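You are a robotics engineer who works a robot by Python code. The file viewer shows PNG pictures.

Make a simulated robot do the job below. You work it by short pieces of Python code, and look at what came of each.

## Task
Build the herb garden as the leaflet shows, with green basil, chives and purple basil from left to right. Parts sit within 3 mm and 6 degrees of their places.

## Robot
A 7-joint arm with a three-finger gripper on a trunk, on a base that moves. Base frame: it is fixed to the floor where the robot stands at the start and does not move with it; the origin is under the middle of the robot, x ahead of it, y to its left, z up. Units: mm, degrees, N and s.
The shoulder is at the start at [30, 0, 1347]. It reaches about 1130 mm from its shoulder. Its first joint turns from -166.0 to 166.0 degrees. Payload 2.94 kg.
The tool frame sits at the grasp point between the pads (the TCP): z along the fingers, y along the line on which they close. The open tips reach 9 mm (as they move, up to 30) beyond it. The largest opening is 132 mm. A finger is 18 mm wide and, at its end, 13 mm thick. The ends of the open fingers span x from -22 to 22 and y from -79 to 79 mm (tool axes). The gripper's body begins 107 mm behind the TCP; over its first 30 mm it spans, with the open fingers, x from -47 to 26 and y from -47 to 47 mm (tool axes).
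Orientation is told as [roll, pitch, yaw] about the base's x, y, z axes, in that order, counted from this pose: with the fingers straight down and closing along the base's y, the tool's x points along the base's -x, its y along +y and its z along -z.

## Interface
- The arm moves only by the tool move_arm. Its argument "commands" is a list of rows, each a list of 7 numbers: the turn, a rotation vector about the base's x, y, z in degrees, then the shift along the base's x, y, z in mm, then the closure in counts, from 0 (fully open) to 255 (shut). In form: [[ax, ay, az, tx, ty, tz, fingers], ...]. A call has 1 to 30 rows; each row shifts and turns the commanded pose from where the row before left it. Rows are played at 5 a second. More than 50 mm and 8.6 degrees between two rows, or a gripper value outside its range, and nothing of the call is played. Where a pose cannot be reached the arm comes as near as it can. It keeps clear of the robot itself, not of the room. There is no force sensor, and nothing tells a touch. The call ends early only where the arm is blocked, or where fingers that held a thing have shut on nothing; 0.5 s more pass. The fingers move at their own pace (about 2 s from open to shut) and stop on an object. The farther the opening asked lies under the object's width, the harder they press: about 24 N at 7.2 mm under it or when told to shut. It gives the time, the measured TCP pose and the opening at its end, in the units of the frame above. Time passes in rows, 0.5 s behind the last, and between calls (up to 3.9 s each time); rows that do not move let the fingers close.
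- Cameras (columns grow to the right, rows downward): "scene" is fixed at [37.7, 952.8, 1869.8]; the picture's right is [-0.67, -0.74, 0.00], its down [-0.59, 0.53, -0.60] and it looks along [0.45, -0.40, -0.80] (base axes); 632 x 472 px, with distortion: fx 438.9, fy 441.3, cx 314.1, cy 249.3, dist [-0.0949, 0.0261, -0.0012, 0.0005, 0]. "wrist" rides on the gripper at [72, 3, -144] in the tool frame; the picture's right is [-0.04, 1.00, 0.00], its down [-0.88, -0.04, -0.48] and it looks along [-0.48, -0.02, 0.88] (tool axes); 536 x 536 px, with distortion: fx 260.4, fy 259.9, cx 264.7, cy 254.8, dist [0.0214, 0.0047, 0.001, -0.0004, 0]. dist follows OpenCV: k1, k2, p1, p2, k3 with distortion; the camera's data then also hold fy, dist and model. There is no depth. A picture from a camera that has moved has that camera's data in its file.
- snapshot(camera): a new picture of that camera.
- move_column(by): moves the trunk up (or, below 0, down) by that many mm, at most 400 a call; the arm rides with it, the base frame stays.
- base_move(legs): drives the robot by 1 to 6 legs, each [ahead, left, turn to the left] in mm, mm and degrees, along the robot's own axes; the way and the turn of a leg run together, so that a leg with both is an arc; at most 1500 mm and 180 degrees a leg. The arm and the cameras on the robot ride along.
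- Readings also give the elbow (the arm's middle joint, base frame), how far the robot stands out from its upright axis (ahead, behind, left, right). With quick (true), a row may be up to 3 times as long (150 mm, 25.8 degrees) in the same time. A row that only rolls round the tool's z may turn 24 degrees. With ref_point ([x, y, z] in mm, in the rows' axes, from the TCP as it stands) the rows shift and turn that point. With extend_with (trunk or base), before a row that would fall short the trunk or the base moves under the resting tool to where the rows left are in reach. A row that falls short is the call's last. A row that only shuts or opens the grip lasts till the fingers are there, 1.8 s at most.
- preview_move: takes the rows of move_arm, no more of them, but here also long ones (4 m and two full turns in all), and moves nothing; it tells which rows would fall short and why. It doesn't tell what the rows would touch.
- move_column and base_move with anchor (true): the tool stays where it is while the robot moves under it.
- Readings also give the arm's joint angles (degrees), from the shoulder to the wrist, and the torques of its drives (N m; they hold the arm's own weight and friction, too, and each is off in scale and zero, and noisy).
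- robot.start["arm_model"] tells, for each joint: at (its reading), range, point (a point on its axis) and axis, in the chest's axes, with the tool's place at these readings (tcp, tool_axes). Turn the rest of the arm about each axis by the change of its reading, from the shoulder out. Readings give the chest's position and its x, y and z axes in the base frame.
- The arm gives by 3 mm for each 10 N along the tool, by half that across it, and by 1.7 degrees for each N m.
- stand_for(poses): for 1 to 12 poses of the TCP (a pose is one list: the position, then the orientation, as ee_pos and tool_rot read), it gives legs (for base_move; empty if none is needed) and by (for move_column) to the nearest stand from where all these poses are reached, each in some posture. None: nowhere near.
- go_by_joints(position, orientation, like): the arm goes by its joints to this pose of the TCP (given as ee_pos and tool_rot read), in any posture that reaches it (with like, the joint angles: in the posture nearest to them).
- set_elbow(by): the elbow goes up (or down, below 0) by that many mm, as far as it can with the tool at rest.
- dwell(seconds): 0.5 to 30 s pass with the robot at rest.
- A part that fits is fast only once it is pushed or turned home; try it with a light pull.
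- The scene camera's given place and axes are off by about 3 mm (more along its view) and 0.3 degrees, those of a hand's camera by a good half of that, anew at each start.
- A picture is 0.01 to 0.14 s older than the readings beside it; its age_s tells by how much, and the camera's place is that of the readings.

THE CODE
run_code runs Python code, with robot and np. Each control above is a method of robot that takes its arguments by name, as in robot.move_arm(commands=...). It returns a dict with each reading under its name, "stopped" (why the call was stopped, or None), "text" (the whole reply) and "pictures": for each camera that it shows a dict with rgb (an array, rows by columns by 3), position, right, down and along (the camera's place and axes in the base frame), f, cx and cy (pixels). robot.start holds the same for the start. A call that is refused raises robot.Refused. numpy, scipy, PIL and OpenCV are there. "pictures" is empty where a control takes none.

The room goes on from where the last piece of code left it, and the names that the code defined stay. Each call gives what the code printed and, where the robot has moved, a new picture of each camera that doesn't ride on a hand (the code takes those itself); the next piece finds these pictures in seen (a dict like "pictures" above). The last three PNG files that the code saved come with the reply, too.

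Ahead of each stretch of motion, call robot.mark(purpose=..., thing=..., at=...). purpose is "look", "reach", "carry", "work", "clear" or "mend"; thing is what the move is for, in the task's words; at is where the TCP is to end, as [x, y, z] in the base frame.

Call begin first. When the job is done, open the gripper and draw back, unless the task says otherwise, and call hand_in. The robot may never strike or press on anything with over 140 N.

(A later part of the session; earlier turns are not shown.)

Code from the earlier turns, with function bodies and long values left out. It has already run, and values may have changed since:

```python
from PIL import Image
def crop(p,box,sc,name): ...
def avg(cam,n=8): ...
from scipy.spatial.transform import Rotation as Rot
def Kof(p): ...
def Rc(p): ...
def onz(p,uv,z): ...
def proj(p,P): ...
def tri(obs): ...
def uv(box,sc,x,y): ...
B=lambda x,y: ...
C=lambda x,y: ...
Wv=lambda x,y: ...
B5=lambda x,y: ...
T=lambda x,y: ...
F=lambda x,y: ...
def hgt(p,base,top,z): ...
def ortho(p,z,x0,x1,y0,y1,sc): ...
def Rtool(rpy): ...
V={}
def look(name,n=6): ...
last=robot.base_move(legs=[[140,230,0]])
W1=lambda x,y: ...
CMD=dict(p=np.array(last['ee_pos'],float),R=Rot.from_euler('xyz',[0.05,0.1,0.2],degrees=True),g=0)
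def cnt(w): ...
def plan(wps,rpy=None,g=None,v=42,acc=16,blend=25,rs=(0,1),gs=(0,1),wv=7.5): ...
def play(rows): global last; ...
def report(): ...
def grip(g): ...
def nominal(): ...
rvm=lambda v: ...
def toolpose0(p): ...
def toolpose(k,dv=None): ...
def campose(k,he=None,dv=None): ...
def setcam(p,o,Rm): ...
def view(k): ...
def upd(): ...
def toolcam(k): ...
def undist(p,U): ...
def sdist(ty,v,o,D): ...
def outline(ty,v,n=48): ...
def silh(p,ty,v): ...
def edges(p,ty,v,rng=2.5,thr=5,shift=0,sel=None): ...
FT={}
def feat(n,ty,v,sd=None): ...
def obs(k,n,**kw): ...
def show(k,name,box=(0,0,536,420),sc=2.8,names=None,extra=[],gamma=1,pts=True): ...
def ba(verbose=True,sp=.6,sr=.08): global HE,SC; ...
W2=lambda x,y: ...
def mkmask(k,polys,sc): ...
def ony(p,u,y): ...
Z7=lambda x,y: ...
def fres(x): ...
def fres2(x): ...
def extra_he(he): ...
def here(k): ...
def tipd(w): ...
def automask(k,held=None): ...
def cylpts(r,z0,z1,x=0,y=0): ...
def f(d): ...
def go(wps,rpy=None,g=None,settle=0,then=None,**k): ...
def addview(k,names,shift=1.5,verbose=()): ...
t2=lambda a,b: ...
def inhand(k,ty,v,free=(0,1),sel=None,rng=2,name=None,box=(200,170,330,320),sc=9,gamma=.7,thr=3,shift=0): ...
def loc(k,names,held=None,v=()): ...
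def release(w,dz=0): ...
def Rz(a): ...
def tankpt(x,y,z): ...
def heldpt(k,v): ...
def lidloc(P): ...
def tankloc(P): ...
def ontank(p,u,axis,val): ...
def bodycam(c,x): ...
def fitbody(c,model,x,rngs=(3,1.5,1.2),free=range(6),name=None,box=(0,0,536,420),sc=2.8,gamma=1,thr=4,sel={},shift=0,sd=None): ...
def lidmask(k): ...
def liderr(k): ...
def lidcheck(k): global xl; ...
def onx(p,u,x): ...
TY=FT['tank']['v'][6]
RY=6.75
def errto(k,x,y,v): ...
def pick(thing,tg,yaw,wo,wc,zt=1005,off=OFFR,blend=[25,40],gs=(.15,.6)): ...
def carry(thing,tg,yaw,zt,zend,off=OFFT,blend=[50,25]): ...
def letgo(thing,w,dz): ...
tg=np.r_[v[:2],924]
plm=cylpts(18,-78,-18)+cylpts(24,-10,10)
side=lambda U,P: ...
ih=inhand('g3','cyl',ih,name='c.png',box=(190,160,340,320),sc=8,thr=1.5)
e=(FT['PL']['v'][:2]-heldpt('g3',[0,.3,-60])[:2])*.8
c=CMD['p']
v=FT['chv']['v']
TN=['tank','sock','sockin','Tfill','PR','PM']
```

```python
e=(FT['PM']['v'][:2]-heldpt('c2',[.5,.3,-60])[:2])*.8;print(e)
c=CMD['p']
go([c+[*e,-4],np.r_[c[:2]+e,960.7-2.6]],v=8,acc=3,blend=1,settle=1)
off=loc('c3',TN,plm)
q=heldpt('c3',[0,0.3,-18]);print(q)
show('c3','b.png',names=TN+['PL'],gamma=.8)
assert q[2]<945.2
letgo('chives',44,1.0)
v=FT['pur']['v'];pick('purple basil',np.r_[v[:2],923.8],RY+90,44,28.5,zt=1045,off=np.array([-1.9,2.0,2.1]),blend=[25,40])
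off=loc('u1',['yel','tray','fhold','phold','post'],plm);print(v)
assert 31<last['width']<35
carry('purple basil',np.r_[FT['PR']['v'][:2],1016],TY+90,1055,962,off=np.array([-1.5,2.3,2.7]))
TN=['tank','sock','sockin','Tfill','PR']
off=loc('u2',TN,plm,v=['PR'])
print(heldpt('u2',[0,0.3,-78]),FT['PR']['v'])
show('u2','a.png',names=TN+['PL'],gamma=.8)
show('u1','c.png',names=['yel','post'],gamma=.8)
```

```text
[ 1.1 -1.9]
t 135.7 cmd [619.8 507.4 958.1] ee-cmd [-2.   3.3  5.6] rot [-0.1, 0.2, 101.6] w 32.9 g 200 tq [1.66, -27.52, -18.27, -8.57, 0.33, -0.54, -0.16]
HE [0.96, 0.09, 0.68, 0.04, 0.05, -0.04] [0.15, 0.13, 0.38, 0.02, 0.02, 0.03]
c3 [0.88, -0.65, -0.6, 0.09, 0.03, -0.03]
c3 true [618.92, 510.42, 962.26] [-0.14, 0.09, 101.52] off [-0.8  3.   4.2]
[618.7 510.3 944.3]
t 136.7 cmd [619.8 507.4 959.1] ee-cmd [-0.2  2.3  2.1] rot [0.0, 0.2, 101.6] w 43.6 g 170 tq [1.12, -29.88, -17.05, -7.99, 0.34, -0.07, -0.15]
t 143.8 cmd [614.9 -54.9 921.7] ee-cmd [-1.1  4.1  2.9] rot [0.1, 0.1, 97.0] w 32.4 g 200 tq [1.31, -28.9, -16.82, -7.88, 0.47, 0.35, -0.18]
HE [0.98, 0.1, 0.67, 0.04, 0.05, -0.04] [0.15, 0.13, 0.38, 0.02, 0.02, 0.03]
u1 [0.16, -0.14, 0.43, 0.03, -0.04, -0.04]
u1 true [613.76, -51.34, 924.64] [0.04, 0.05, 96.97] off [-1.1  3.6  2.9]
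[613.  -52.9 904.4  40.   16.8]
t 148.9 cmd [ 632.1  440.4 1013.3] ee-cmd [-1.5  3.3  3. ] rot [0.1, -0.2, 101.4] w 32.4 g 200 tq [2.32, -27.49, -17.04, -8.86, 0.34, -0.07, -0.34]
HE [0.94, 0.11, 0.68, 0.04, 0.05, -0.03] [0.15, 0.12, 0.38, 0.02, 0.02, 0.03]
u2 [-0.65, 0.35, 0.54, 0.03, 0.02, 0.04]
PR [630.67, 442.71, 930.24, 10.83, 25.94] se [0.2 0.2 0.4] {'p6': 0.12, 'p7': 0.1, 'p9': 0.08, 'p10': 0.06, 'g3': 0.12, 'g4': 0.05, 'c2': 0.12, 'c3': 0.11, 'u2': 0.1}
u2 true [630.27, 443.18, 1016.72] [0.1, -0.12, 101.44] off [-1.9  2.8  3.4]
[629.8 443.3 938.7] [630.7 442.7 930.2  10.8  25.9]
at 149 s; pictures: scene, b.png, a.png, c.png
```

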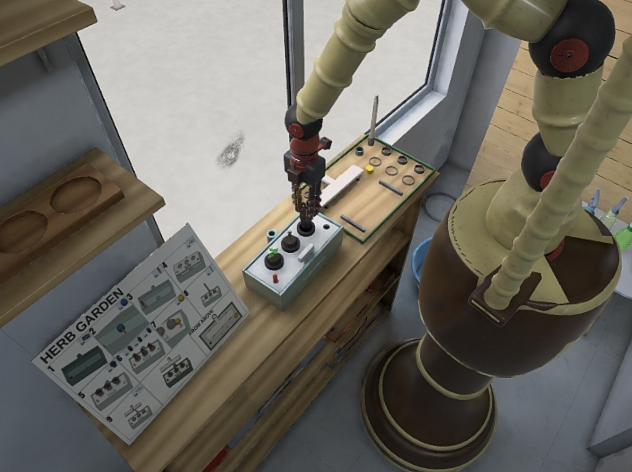

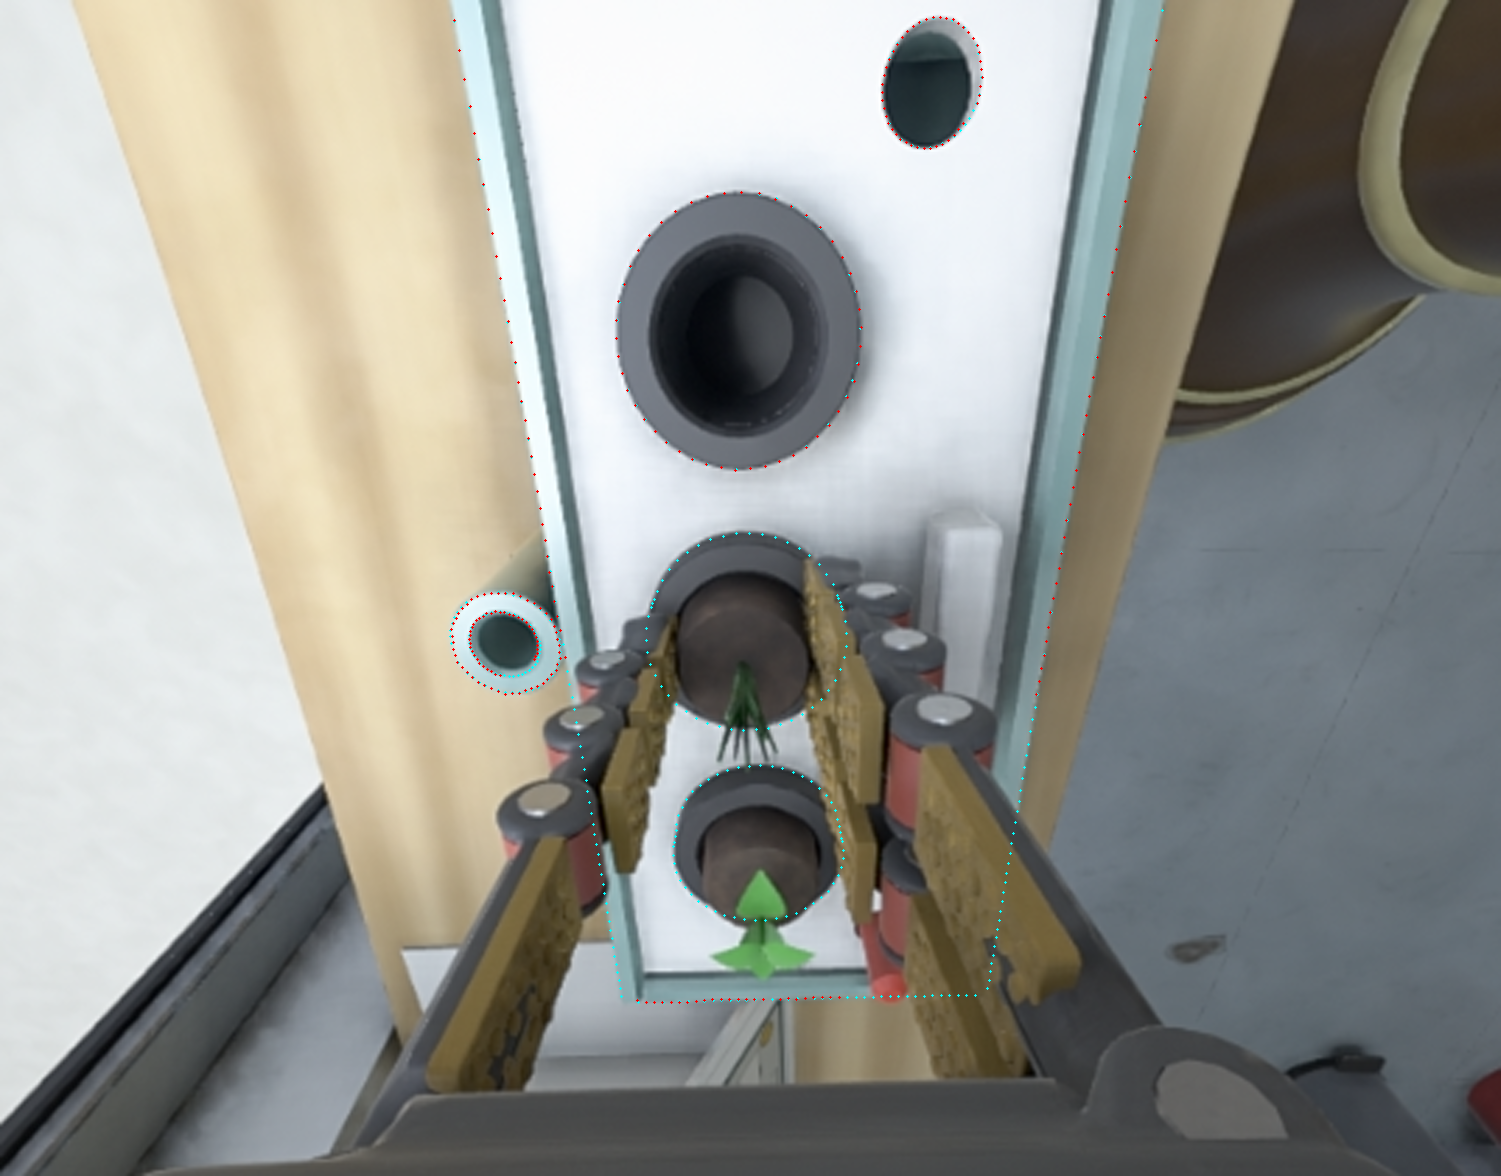

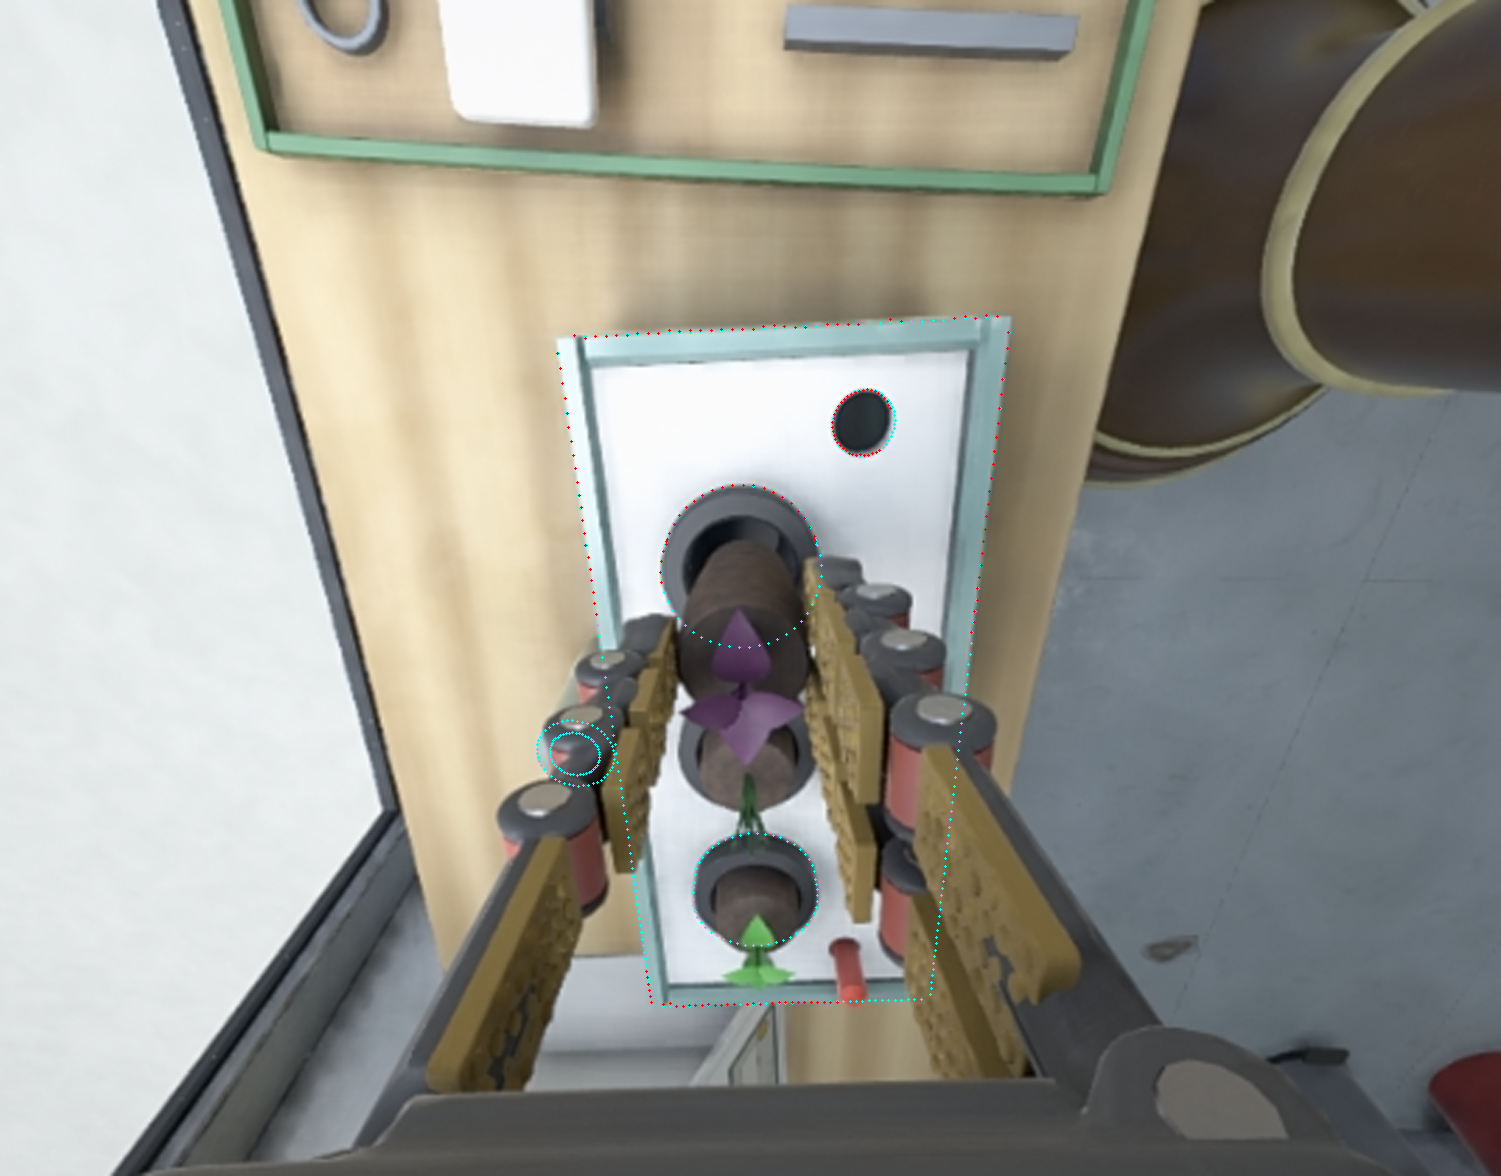

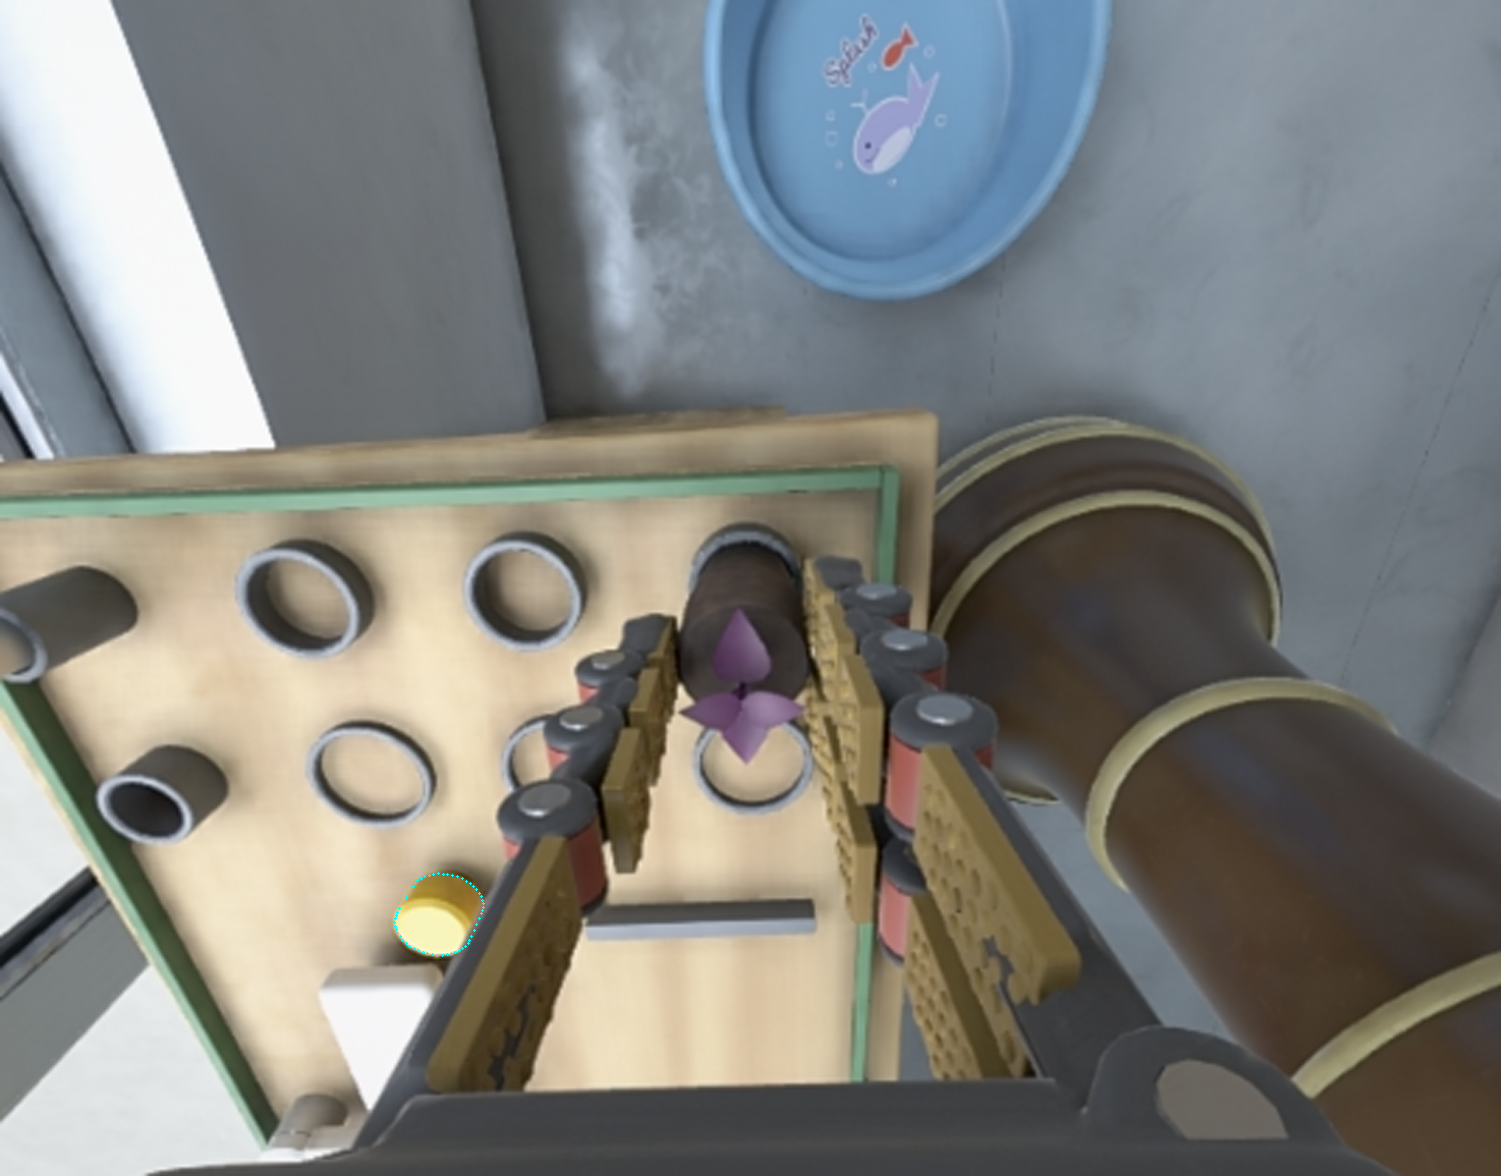

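```python
e=(FT['PR']['v'][:2]-heldpt('u2',[.5,.3,-60])[:2])*.7;print(e)
c=CMD['p']
go([c+[*e,-4],np.r_[c[:2]+e,962.3-2.7]],v=8,acc=3,blend=1,settle=1)
off=loc('u3',TN,plm)
q=heldpt('u3',[0,0.3,-19.5]);print(q)
feat('yeltop','cyl',[*FT['yel']['v'][:2],867.5,0,12.3])
for it in range(2):
    for k in('w3','w4','l1','l2','p5','c1','w5','f2'):obs(k,'yeltop',rng=1.2,thr=2)
    ba(False if it==0 else ['yel','yeltop'])
def around(k,P,r): u=proj(view(k),P)[0].astype(int);return (max(0,u[0]-r),max(0,u[1]-r),min(536,u[0]+r),min(536,u[1]+r))
def mosaic(ks,P,r,sc,names,name,cols=3,**kw):
    W=2*r*sc;M=Image.new('RGB',(W*cols,W*((len(ks)+cols-1)//cols)))
    for i,k in enumerate(ks):
        show(k,'/tmp/t.png',around(k,P,r),sc,names=names,**kw);M.paste(Image.open('/tmp/t.png'),(W*(i%cols),W*(i//cols)))
    M.save(name)
mosaic(['w4','l1','p5','c1','w5','p1'],FT['yel']['v'][:3],36,7,['yel','yeltop'],'a.png')
hb=tri([(V['w2'],W2(1156,491)),(V['f1'],W2(1297,159)),(V['f2'],W2(1401,120))]);print(hb)
mosaic(['w2','f1','f2','w3','w5','l1'],hb[0]-[8,0,10],50,5,[],'b.png',gamma=1.5)
show('u3','c.png',names=TN,gamma=.8)
```

```text
[ 0.6 -0.7]
t 151.3 cmd [632.8 439.7 959.6] ee-cmd [-1.3  2.9  4.1] rot [0.1, -0.2, 101.4] w 32.4 g 200 tq [1.41, -26.12, -15.32, -8.71, 0.33, -0.49, -0.2]
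HE [0.93, 0.12, 0.71, 0.05, 0.05, -0.03] [0.14, 0.12, 0.38, 0.02, 0.02, 0.03]
u3 [-0.09, -0.41, -0.54, -0.0, 0.01, -0.01]
u3 true [631.32, 442.11, 963.06] [0.1, -0.1, 101.39] off [-1.5  2.4  3.5]
[631.  442.1 943.6]
HE [0.92, 0.16, 0.67, 0.05, 0.07, -0.03] [0.14, 0.12, 0.38, 0.02, 0.02, 0.03]
yel [717.8, 82.56, 866.65, 13.83, 13.81] se [0.2 0.2 0.4] {'w1': 0.13, 'w2': 0.12, 'w3': 0.17, 'w4': 0.22, 'w5': 0.2, 'f1': 0.14, 'f2': 0.16, 'p1': 0.1, 'p2': 0.15, 'p5': 0.15, 'g1': 0.13, 'c1': 0.24}
yeltop [717.78, 82.42, 868.68, 0.0, 12.08] se [0.2 0.2 0.4] {'w3': 0.11, 'w4': 0.23, 'l1': 0.25, 'l2': 0.23, 'p5': 0.17, 'c1': 0.13, 'w5': 0.18, 'f2': 0.13}
(array([794.2, 226. , 874.9]), array([0.2, 0. , 0.2]))
at 151 s; pictures: scene, t.png, b.png, c.png
```

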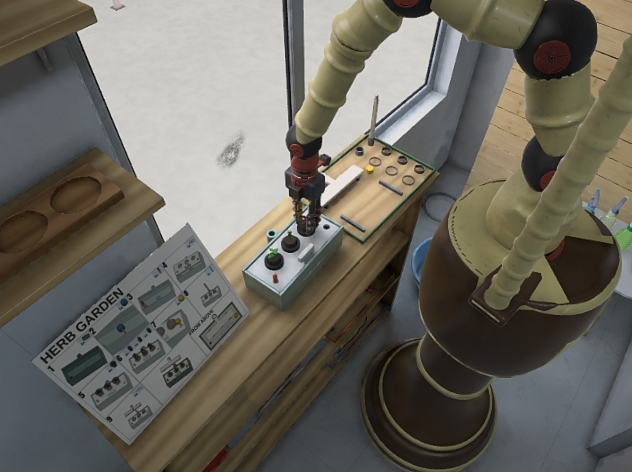

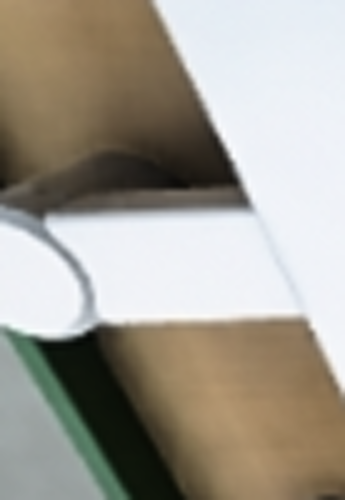

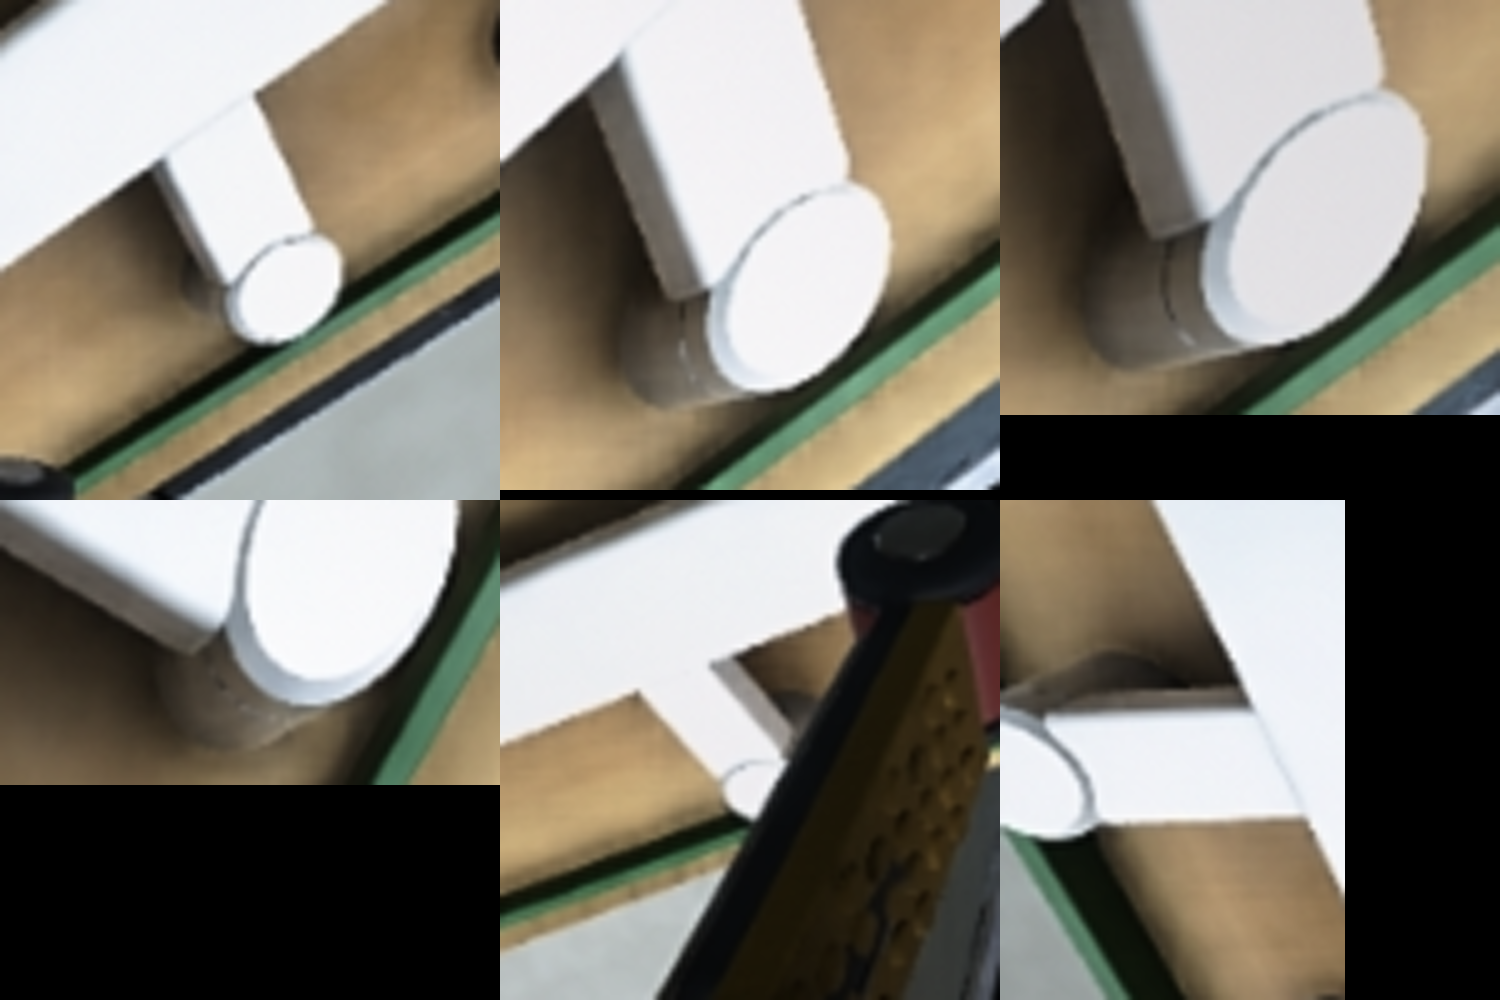

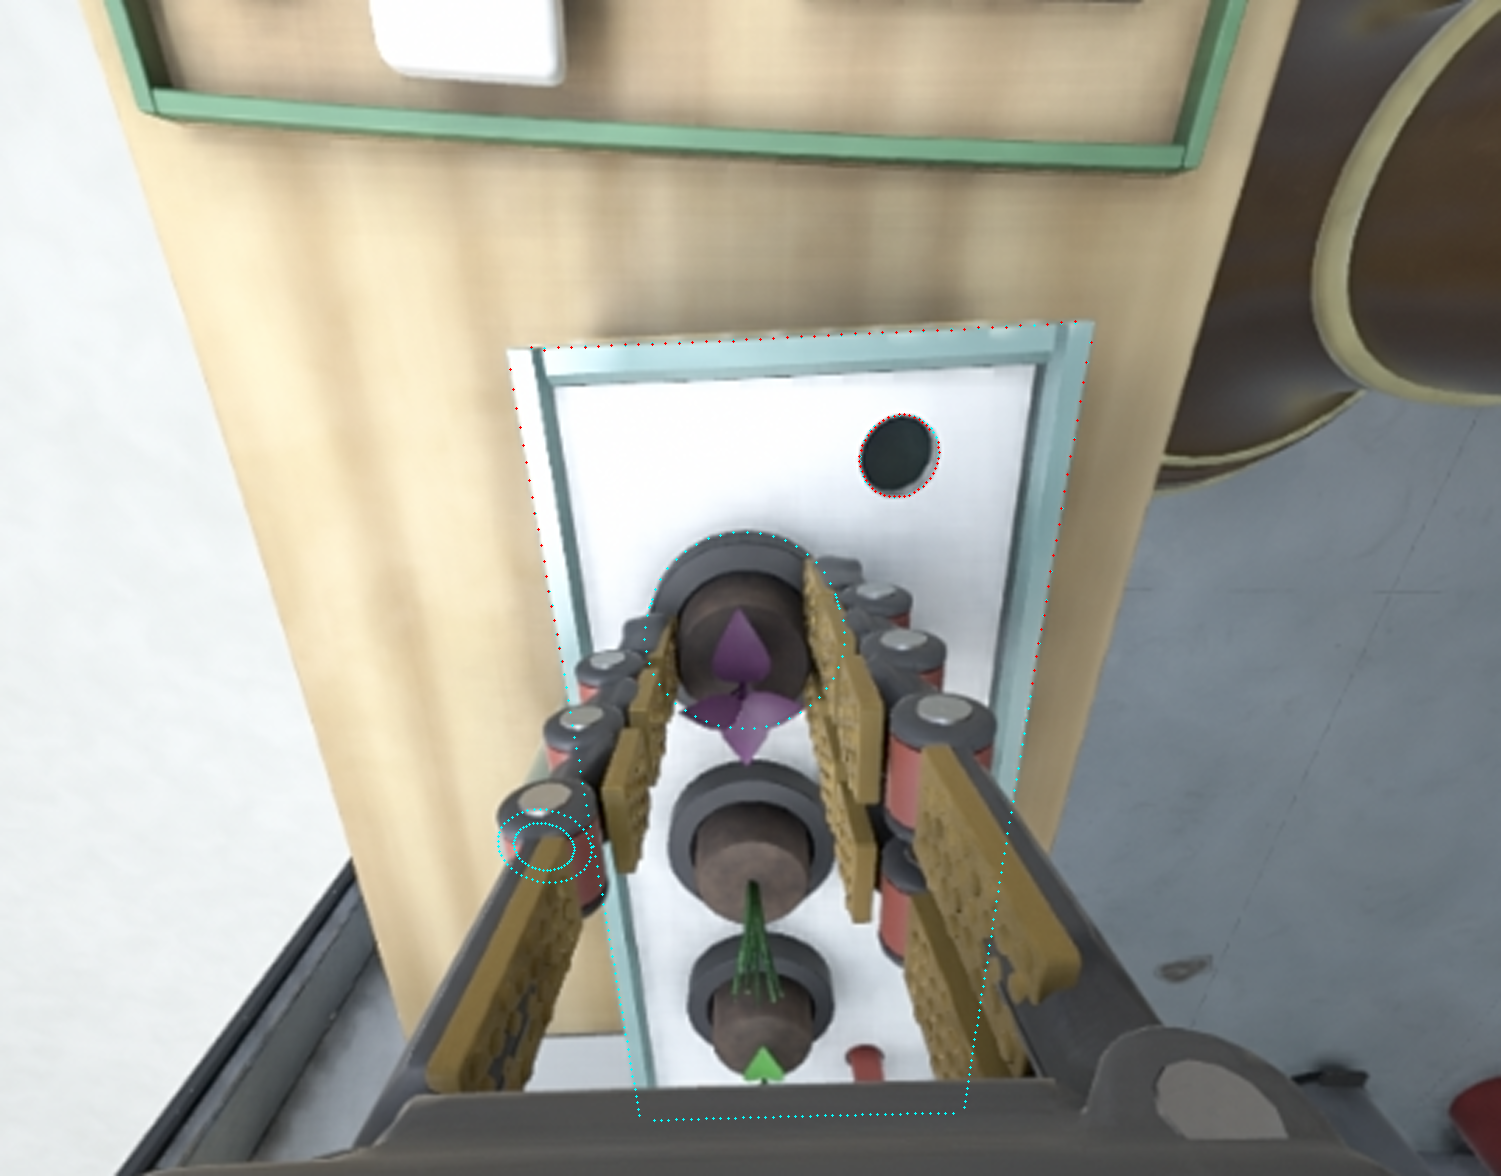

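```python
letgo('purple basil',43,0.8)
v=FT['yel']['v'];tg=np.r_[v[:2],889.2];robot.mark(purpose='reach',thing='yellow cap',at=tg.tolist());c=CMD['p'];q=tg+[0,0,22]-[-1.8,2.6,2.3]
go([[c[0],c[1],1045],[q[0],q[1],1000],q],[0,0,RY+90],g=cnt(40),rs=(.2,.7),gs=(.3,.32),blend=[25,40],acc=10,settle=2)
off=loc('y1',['yel','yeltop','tray','fhold','phold','post'],v=['yel'])
go([tg-off],v=10,acc=6,settle=1,then=cnt(18))
cpm=cylpts(15,-38,-19)
off=loc('y2',['tray','fhold','phold','post'],cpm);print(tg)
ih=inhand('y2','cyl',[0,0,868.7-here('y2')[0][2],0,12.08],name='b.png')
show('y1','a.png',names=['yel','post'],gamma=1)
```

```text
t 152.2 cmd [632.8 439.7 960.4] ee-cmd [-1.3  3.3  1.3] rot [0.2, -0.1, 101.4] w 43.0 g 172 tq [1.63, -28.52, -17.55, -8.3, 0.42, -0.01, -0.25]
t 156.9 cmd [719.6  80.  908.9] ee-cmd [-3.2  2.2  1.6] rot [0.0, 0.0, 97.0] w 39.8 g 178 tq [0.73, -32.11, -18.04, -7.86, 0.29, 0.1, -0.17]
HE [0.95, 0.19, 0.25, 0.06, 0.07, -0.04] [0.14, 0.12, 0.27, 0.02, 0.02, 0.03]
y1 [-0.04, -0.57, -0.38, -0.02, -0.0, 0.04]
yel [717.77, 82.55, 867.12, 13.8, 13.83] se [0.2 0.2 0.3] {'w1': 0.1, 'w2': 0.13, 'w3': 0.17, 'w4': 0.2, 'w5': 0.21, 'f1': 0.13, 'f2': 0.14, 'p1': 0.11, 'p2': 0.15, 'p5': 0.14, 'g1': 0.15, 'c1': 0.22, 'y1': 0.16}
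y1 true [717.45, 81.08, 909.93] [-0.06, 0.06, 97.01] off [-2.2  1.1  1. ]
t 158.8 cmd [720.   81.4 888.2] ee-cmd [-1.   2.5  2.3] rot [0.1, -0.2, 96.9] w 27.2 g 220 tq [2.29, -31.64, -17.51, -8.74, 0.38, 0.04, -0.2]
HE [0.9, 0.21, 0.25, 0.07, 0.09, -0.03] [0.14, 0.12, 0.26, 0.02, 0.02, 0.03]
y2 [0.32, 0.05, -0.72, -0.16, -0.17, -0.0]
y2 true [719.61, 83.8, 889.49] [-0.01, 0.07, 96.93] off [-0.3  2.4  1.3]
[717.8  82.6 889.2]
inhand [-0.9, 0.22, -20.79, 0.0, 12.08] 44 0.19
at 159 s; pictures: scene, b.png, a.png
```

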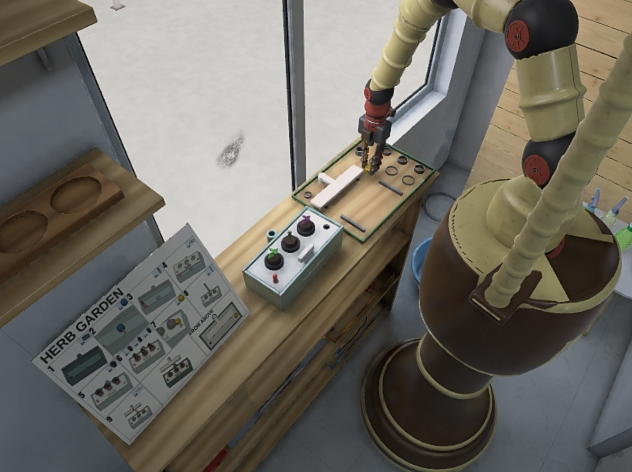

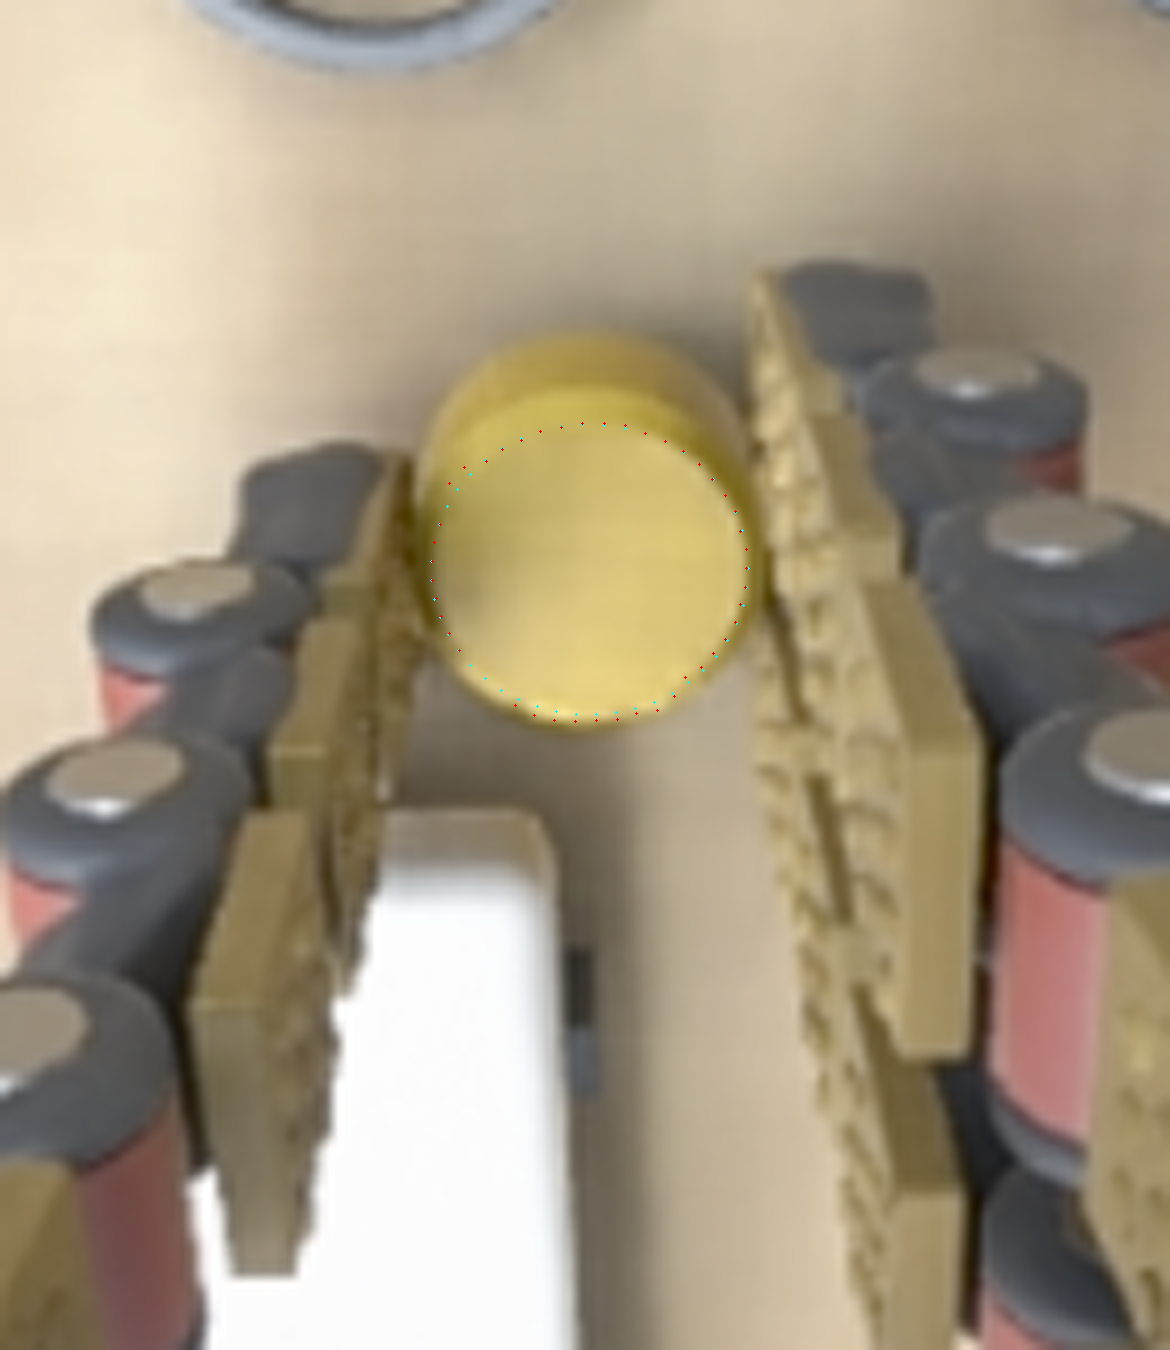

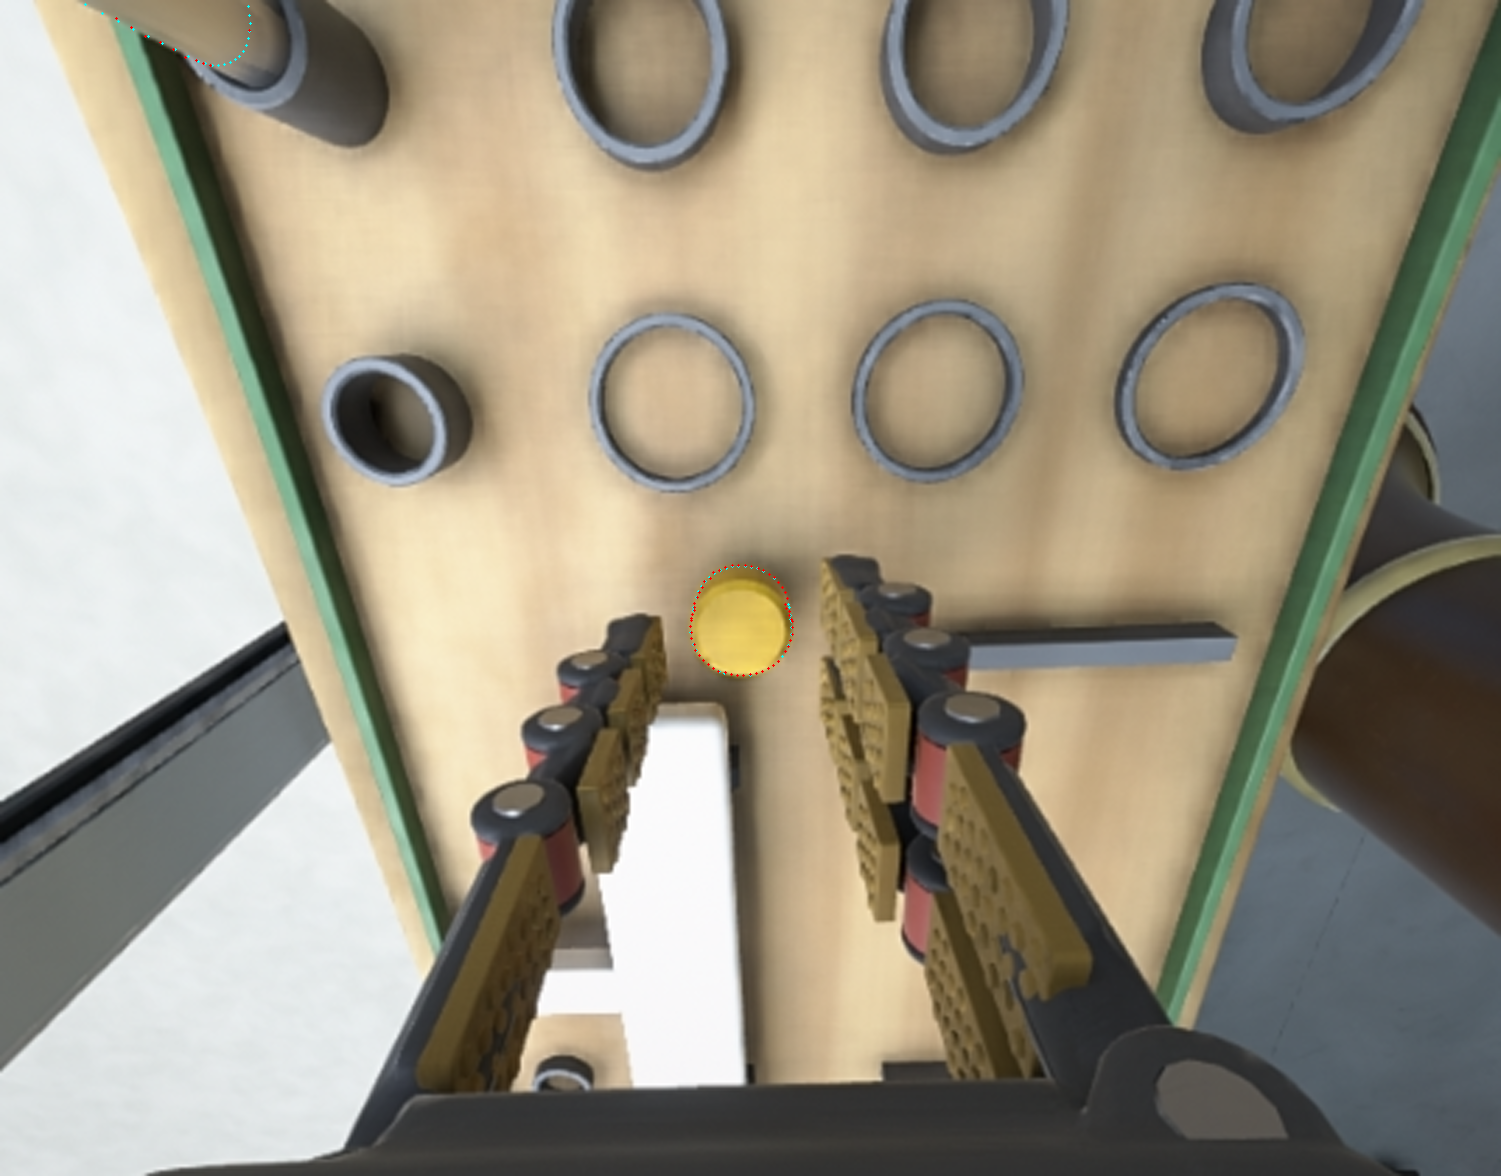

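```python
fh=FT['Tfill']['v'];print(fh,tankloc(fh[:3]))
carry('yellow cap',np.r_[fh[:2],968]-Rz(TY+90)@[ih[0],ih[1],0],TY+90,1005,954.5,off=np.array([-1.6,2.5,2.4]),blend=[50,20])
TN=['tank','sock','sockin','PR','PM','tray']
off=loc('y3',TN,cpm)
CM={'top':('cyl',[0,0,0,0,12.08]),'head':('cyl',[0,0,-1.9,13.8,13.85])}
c=toolcam('y3');c.pop('mask')
xc=fitbody(c,CM,[*ih[:3],0,0,0],rngs=(1.3,1.1),free=(0,1,2,3,4),name='b.png',box=(200,170,330,320),sc=9,thr=2,sd=np.array([2,2,.4,2,2,1]))
def bodypt(x,v): return x[:3]+Rot.from_euler('xyz',x[3:],degrees=True).apply(v)
print(heldpt('y3',bodypt(xc,[0,0,-22])),fh)
show('y3','a.png',names=TN+['Tfill'])
```

```text
[600.1 393.2 919.   -0.    9.6] [ -25.2 -112.6  919. ]
t 163.6 cmd [601.7 391.6 965.6] ee-cmd [-1.7  1.3  2.5] rot [0.0, 0.1, 101.2] w 27.2 g 220 tq [2.76, -25.47, -15.32, -7.2, 0.22, -0.08, -0.31]
HE [0.87, 0.19, 0.29, 0.07, 0.08, -0.03] [0.14, 0.12, 0.26, 0.02, 0.02, 0.03]
y3 [0.0, 1.69, 0.87, 0.14, 0.02, -0.09]
y3 true [600.34, 394.07, 968.57] [0.04, -0.01, 101.16] off [-1.4  2.4  3. ]
body [-0.66, 0.13, -21.46, 0.44, 1.04, 0.0] 93 0.15
[600.2 393.  925.1] [600.1 393.2 919.   -0.    9.6]
at 164 s; pictures: scene, b.png, a.png
```

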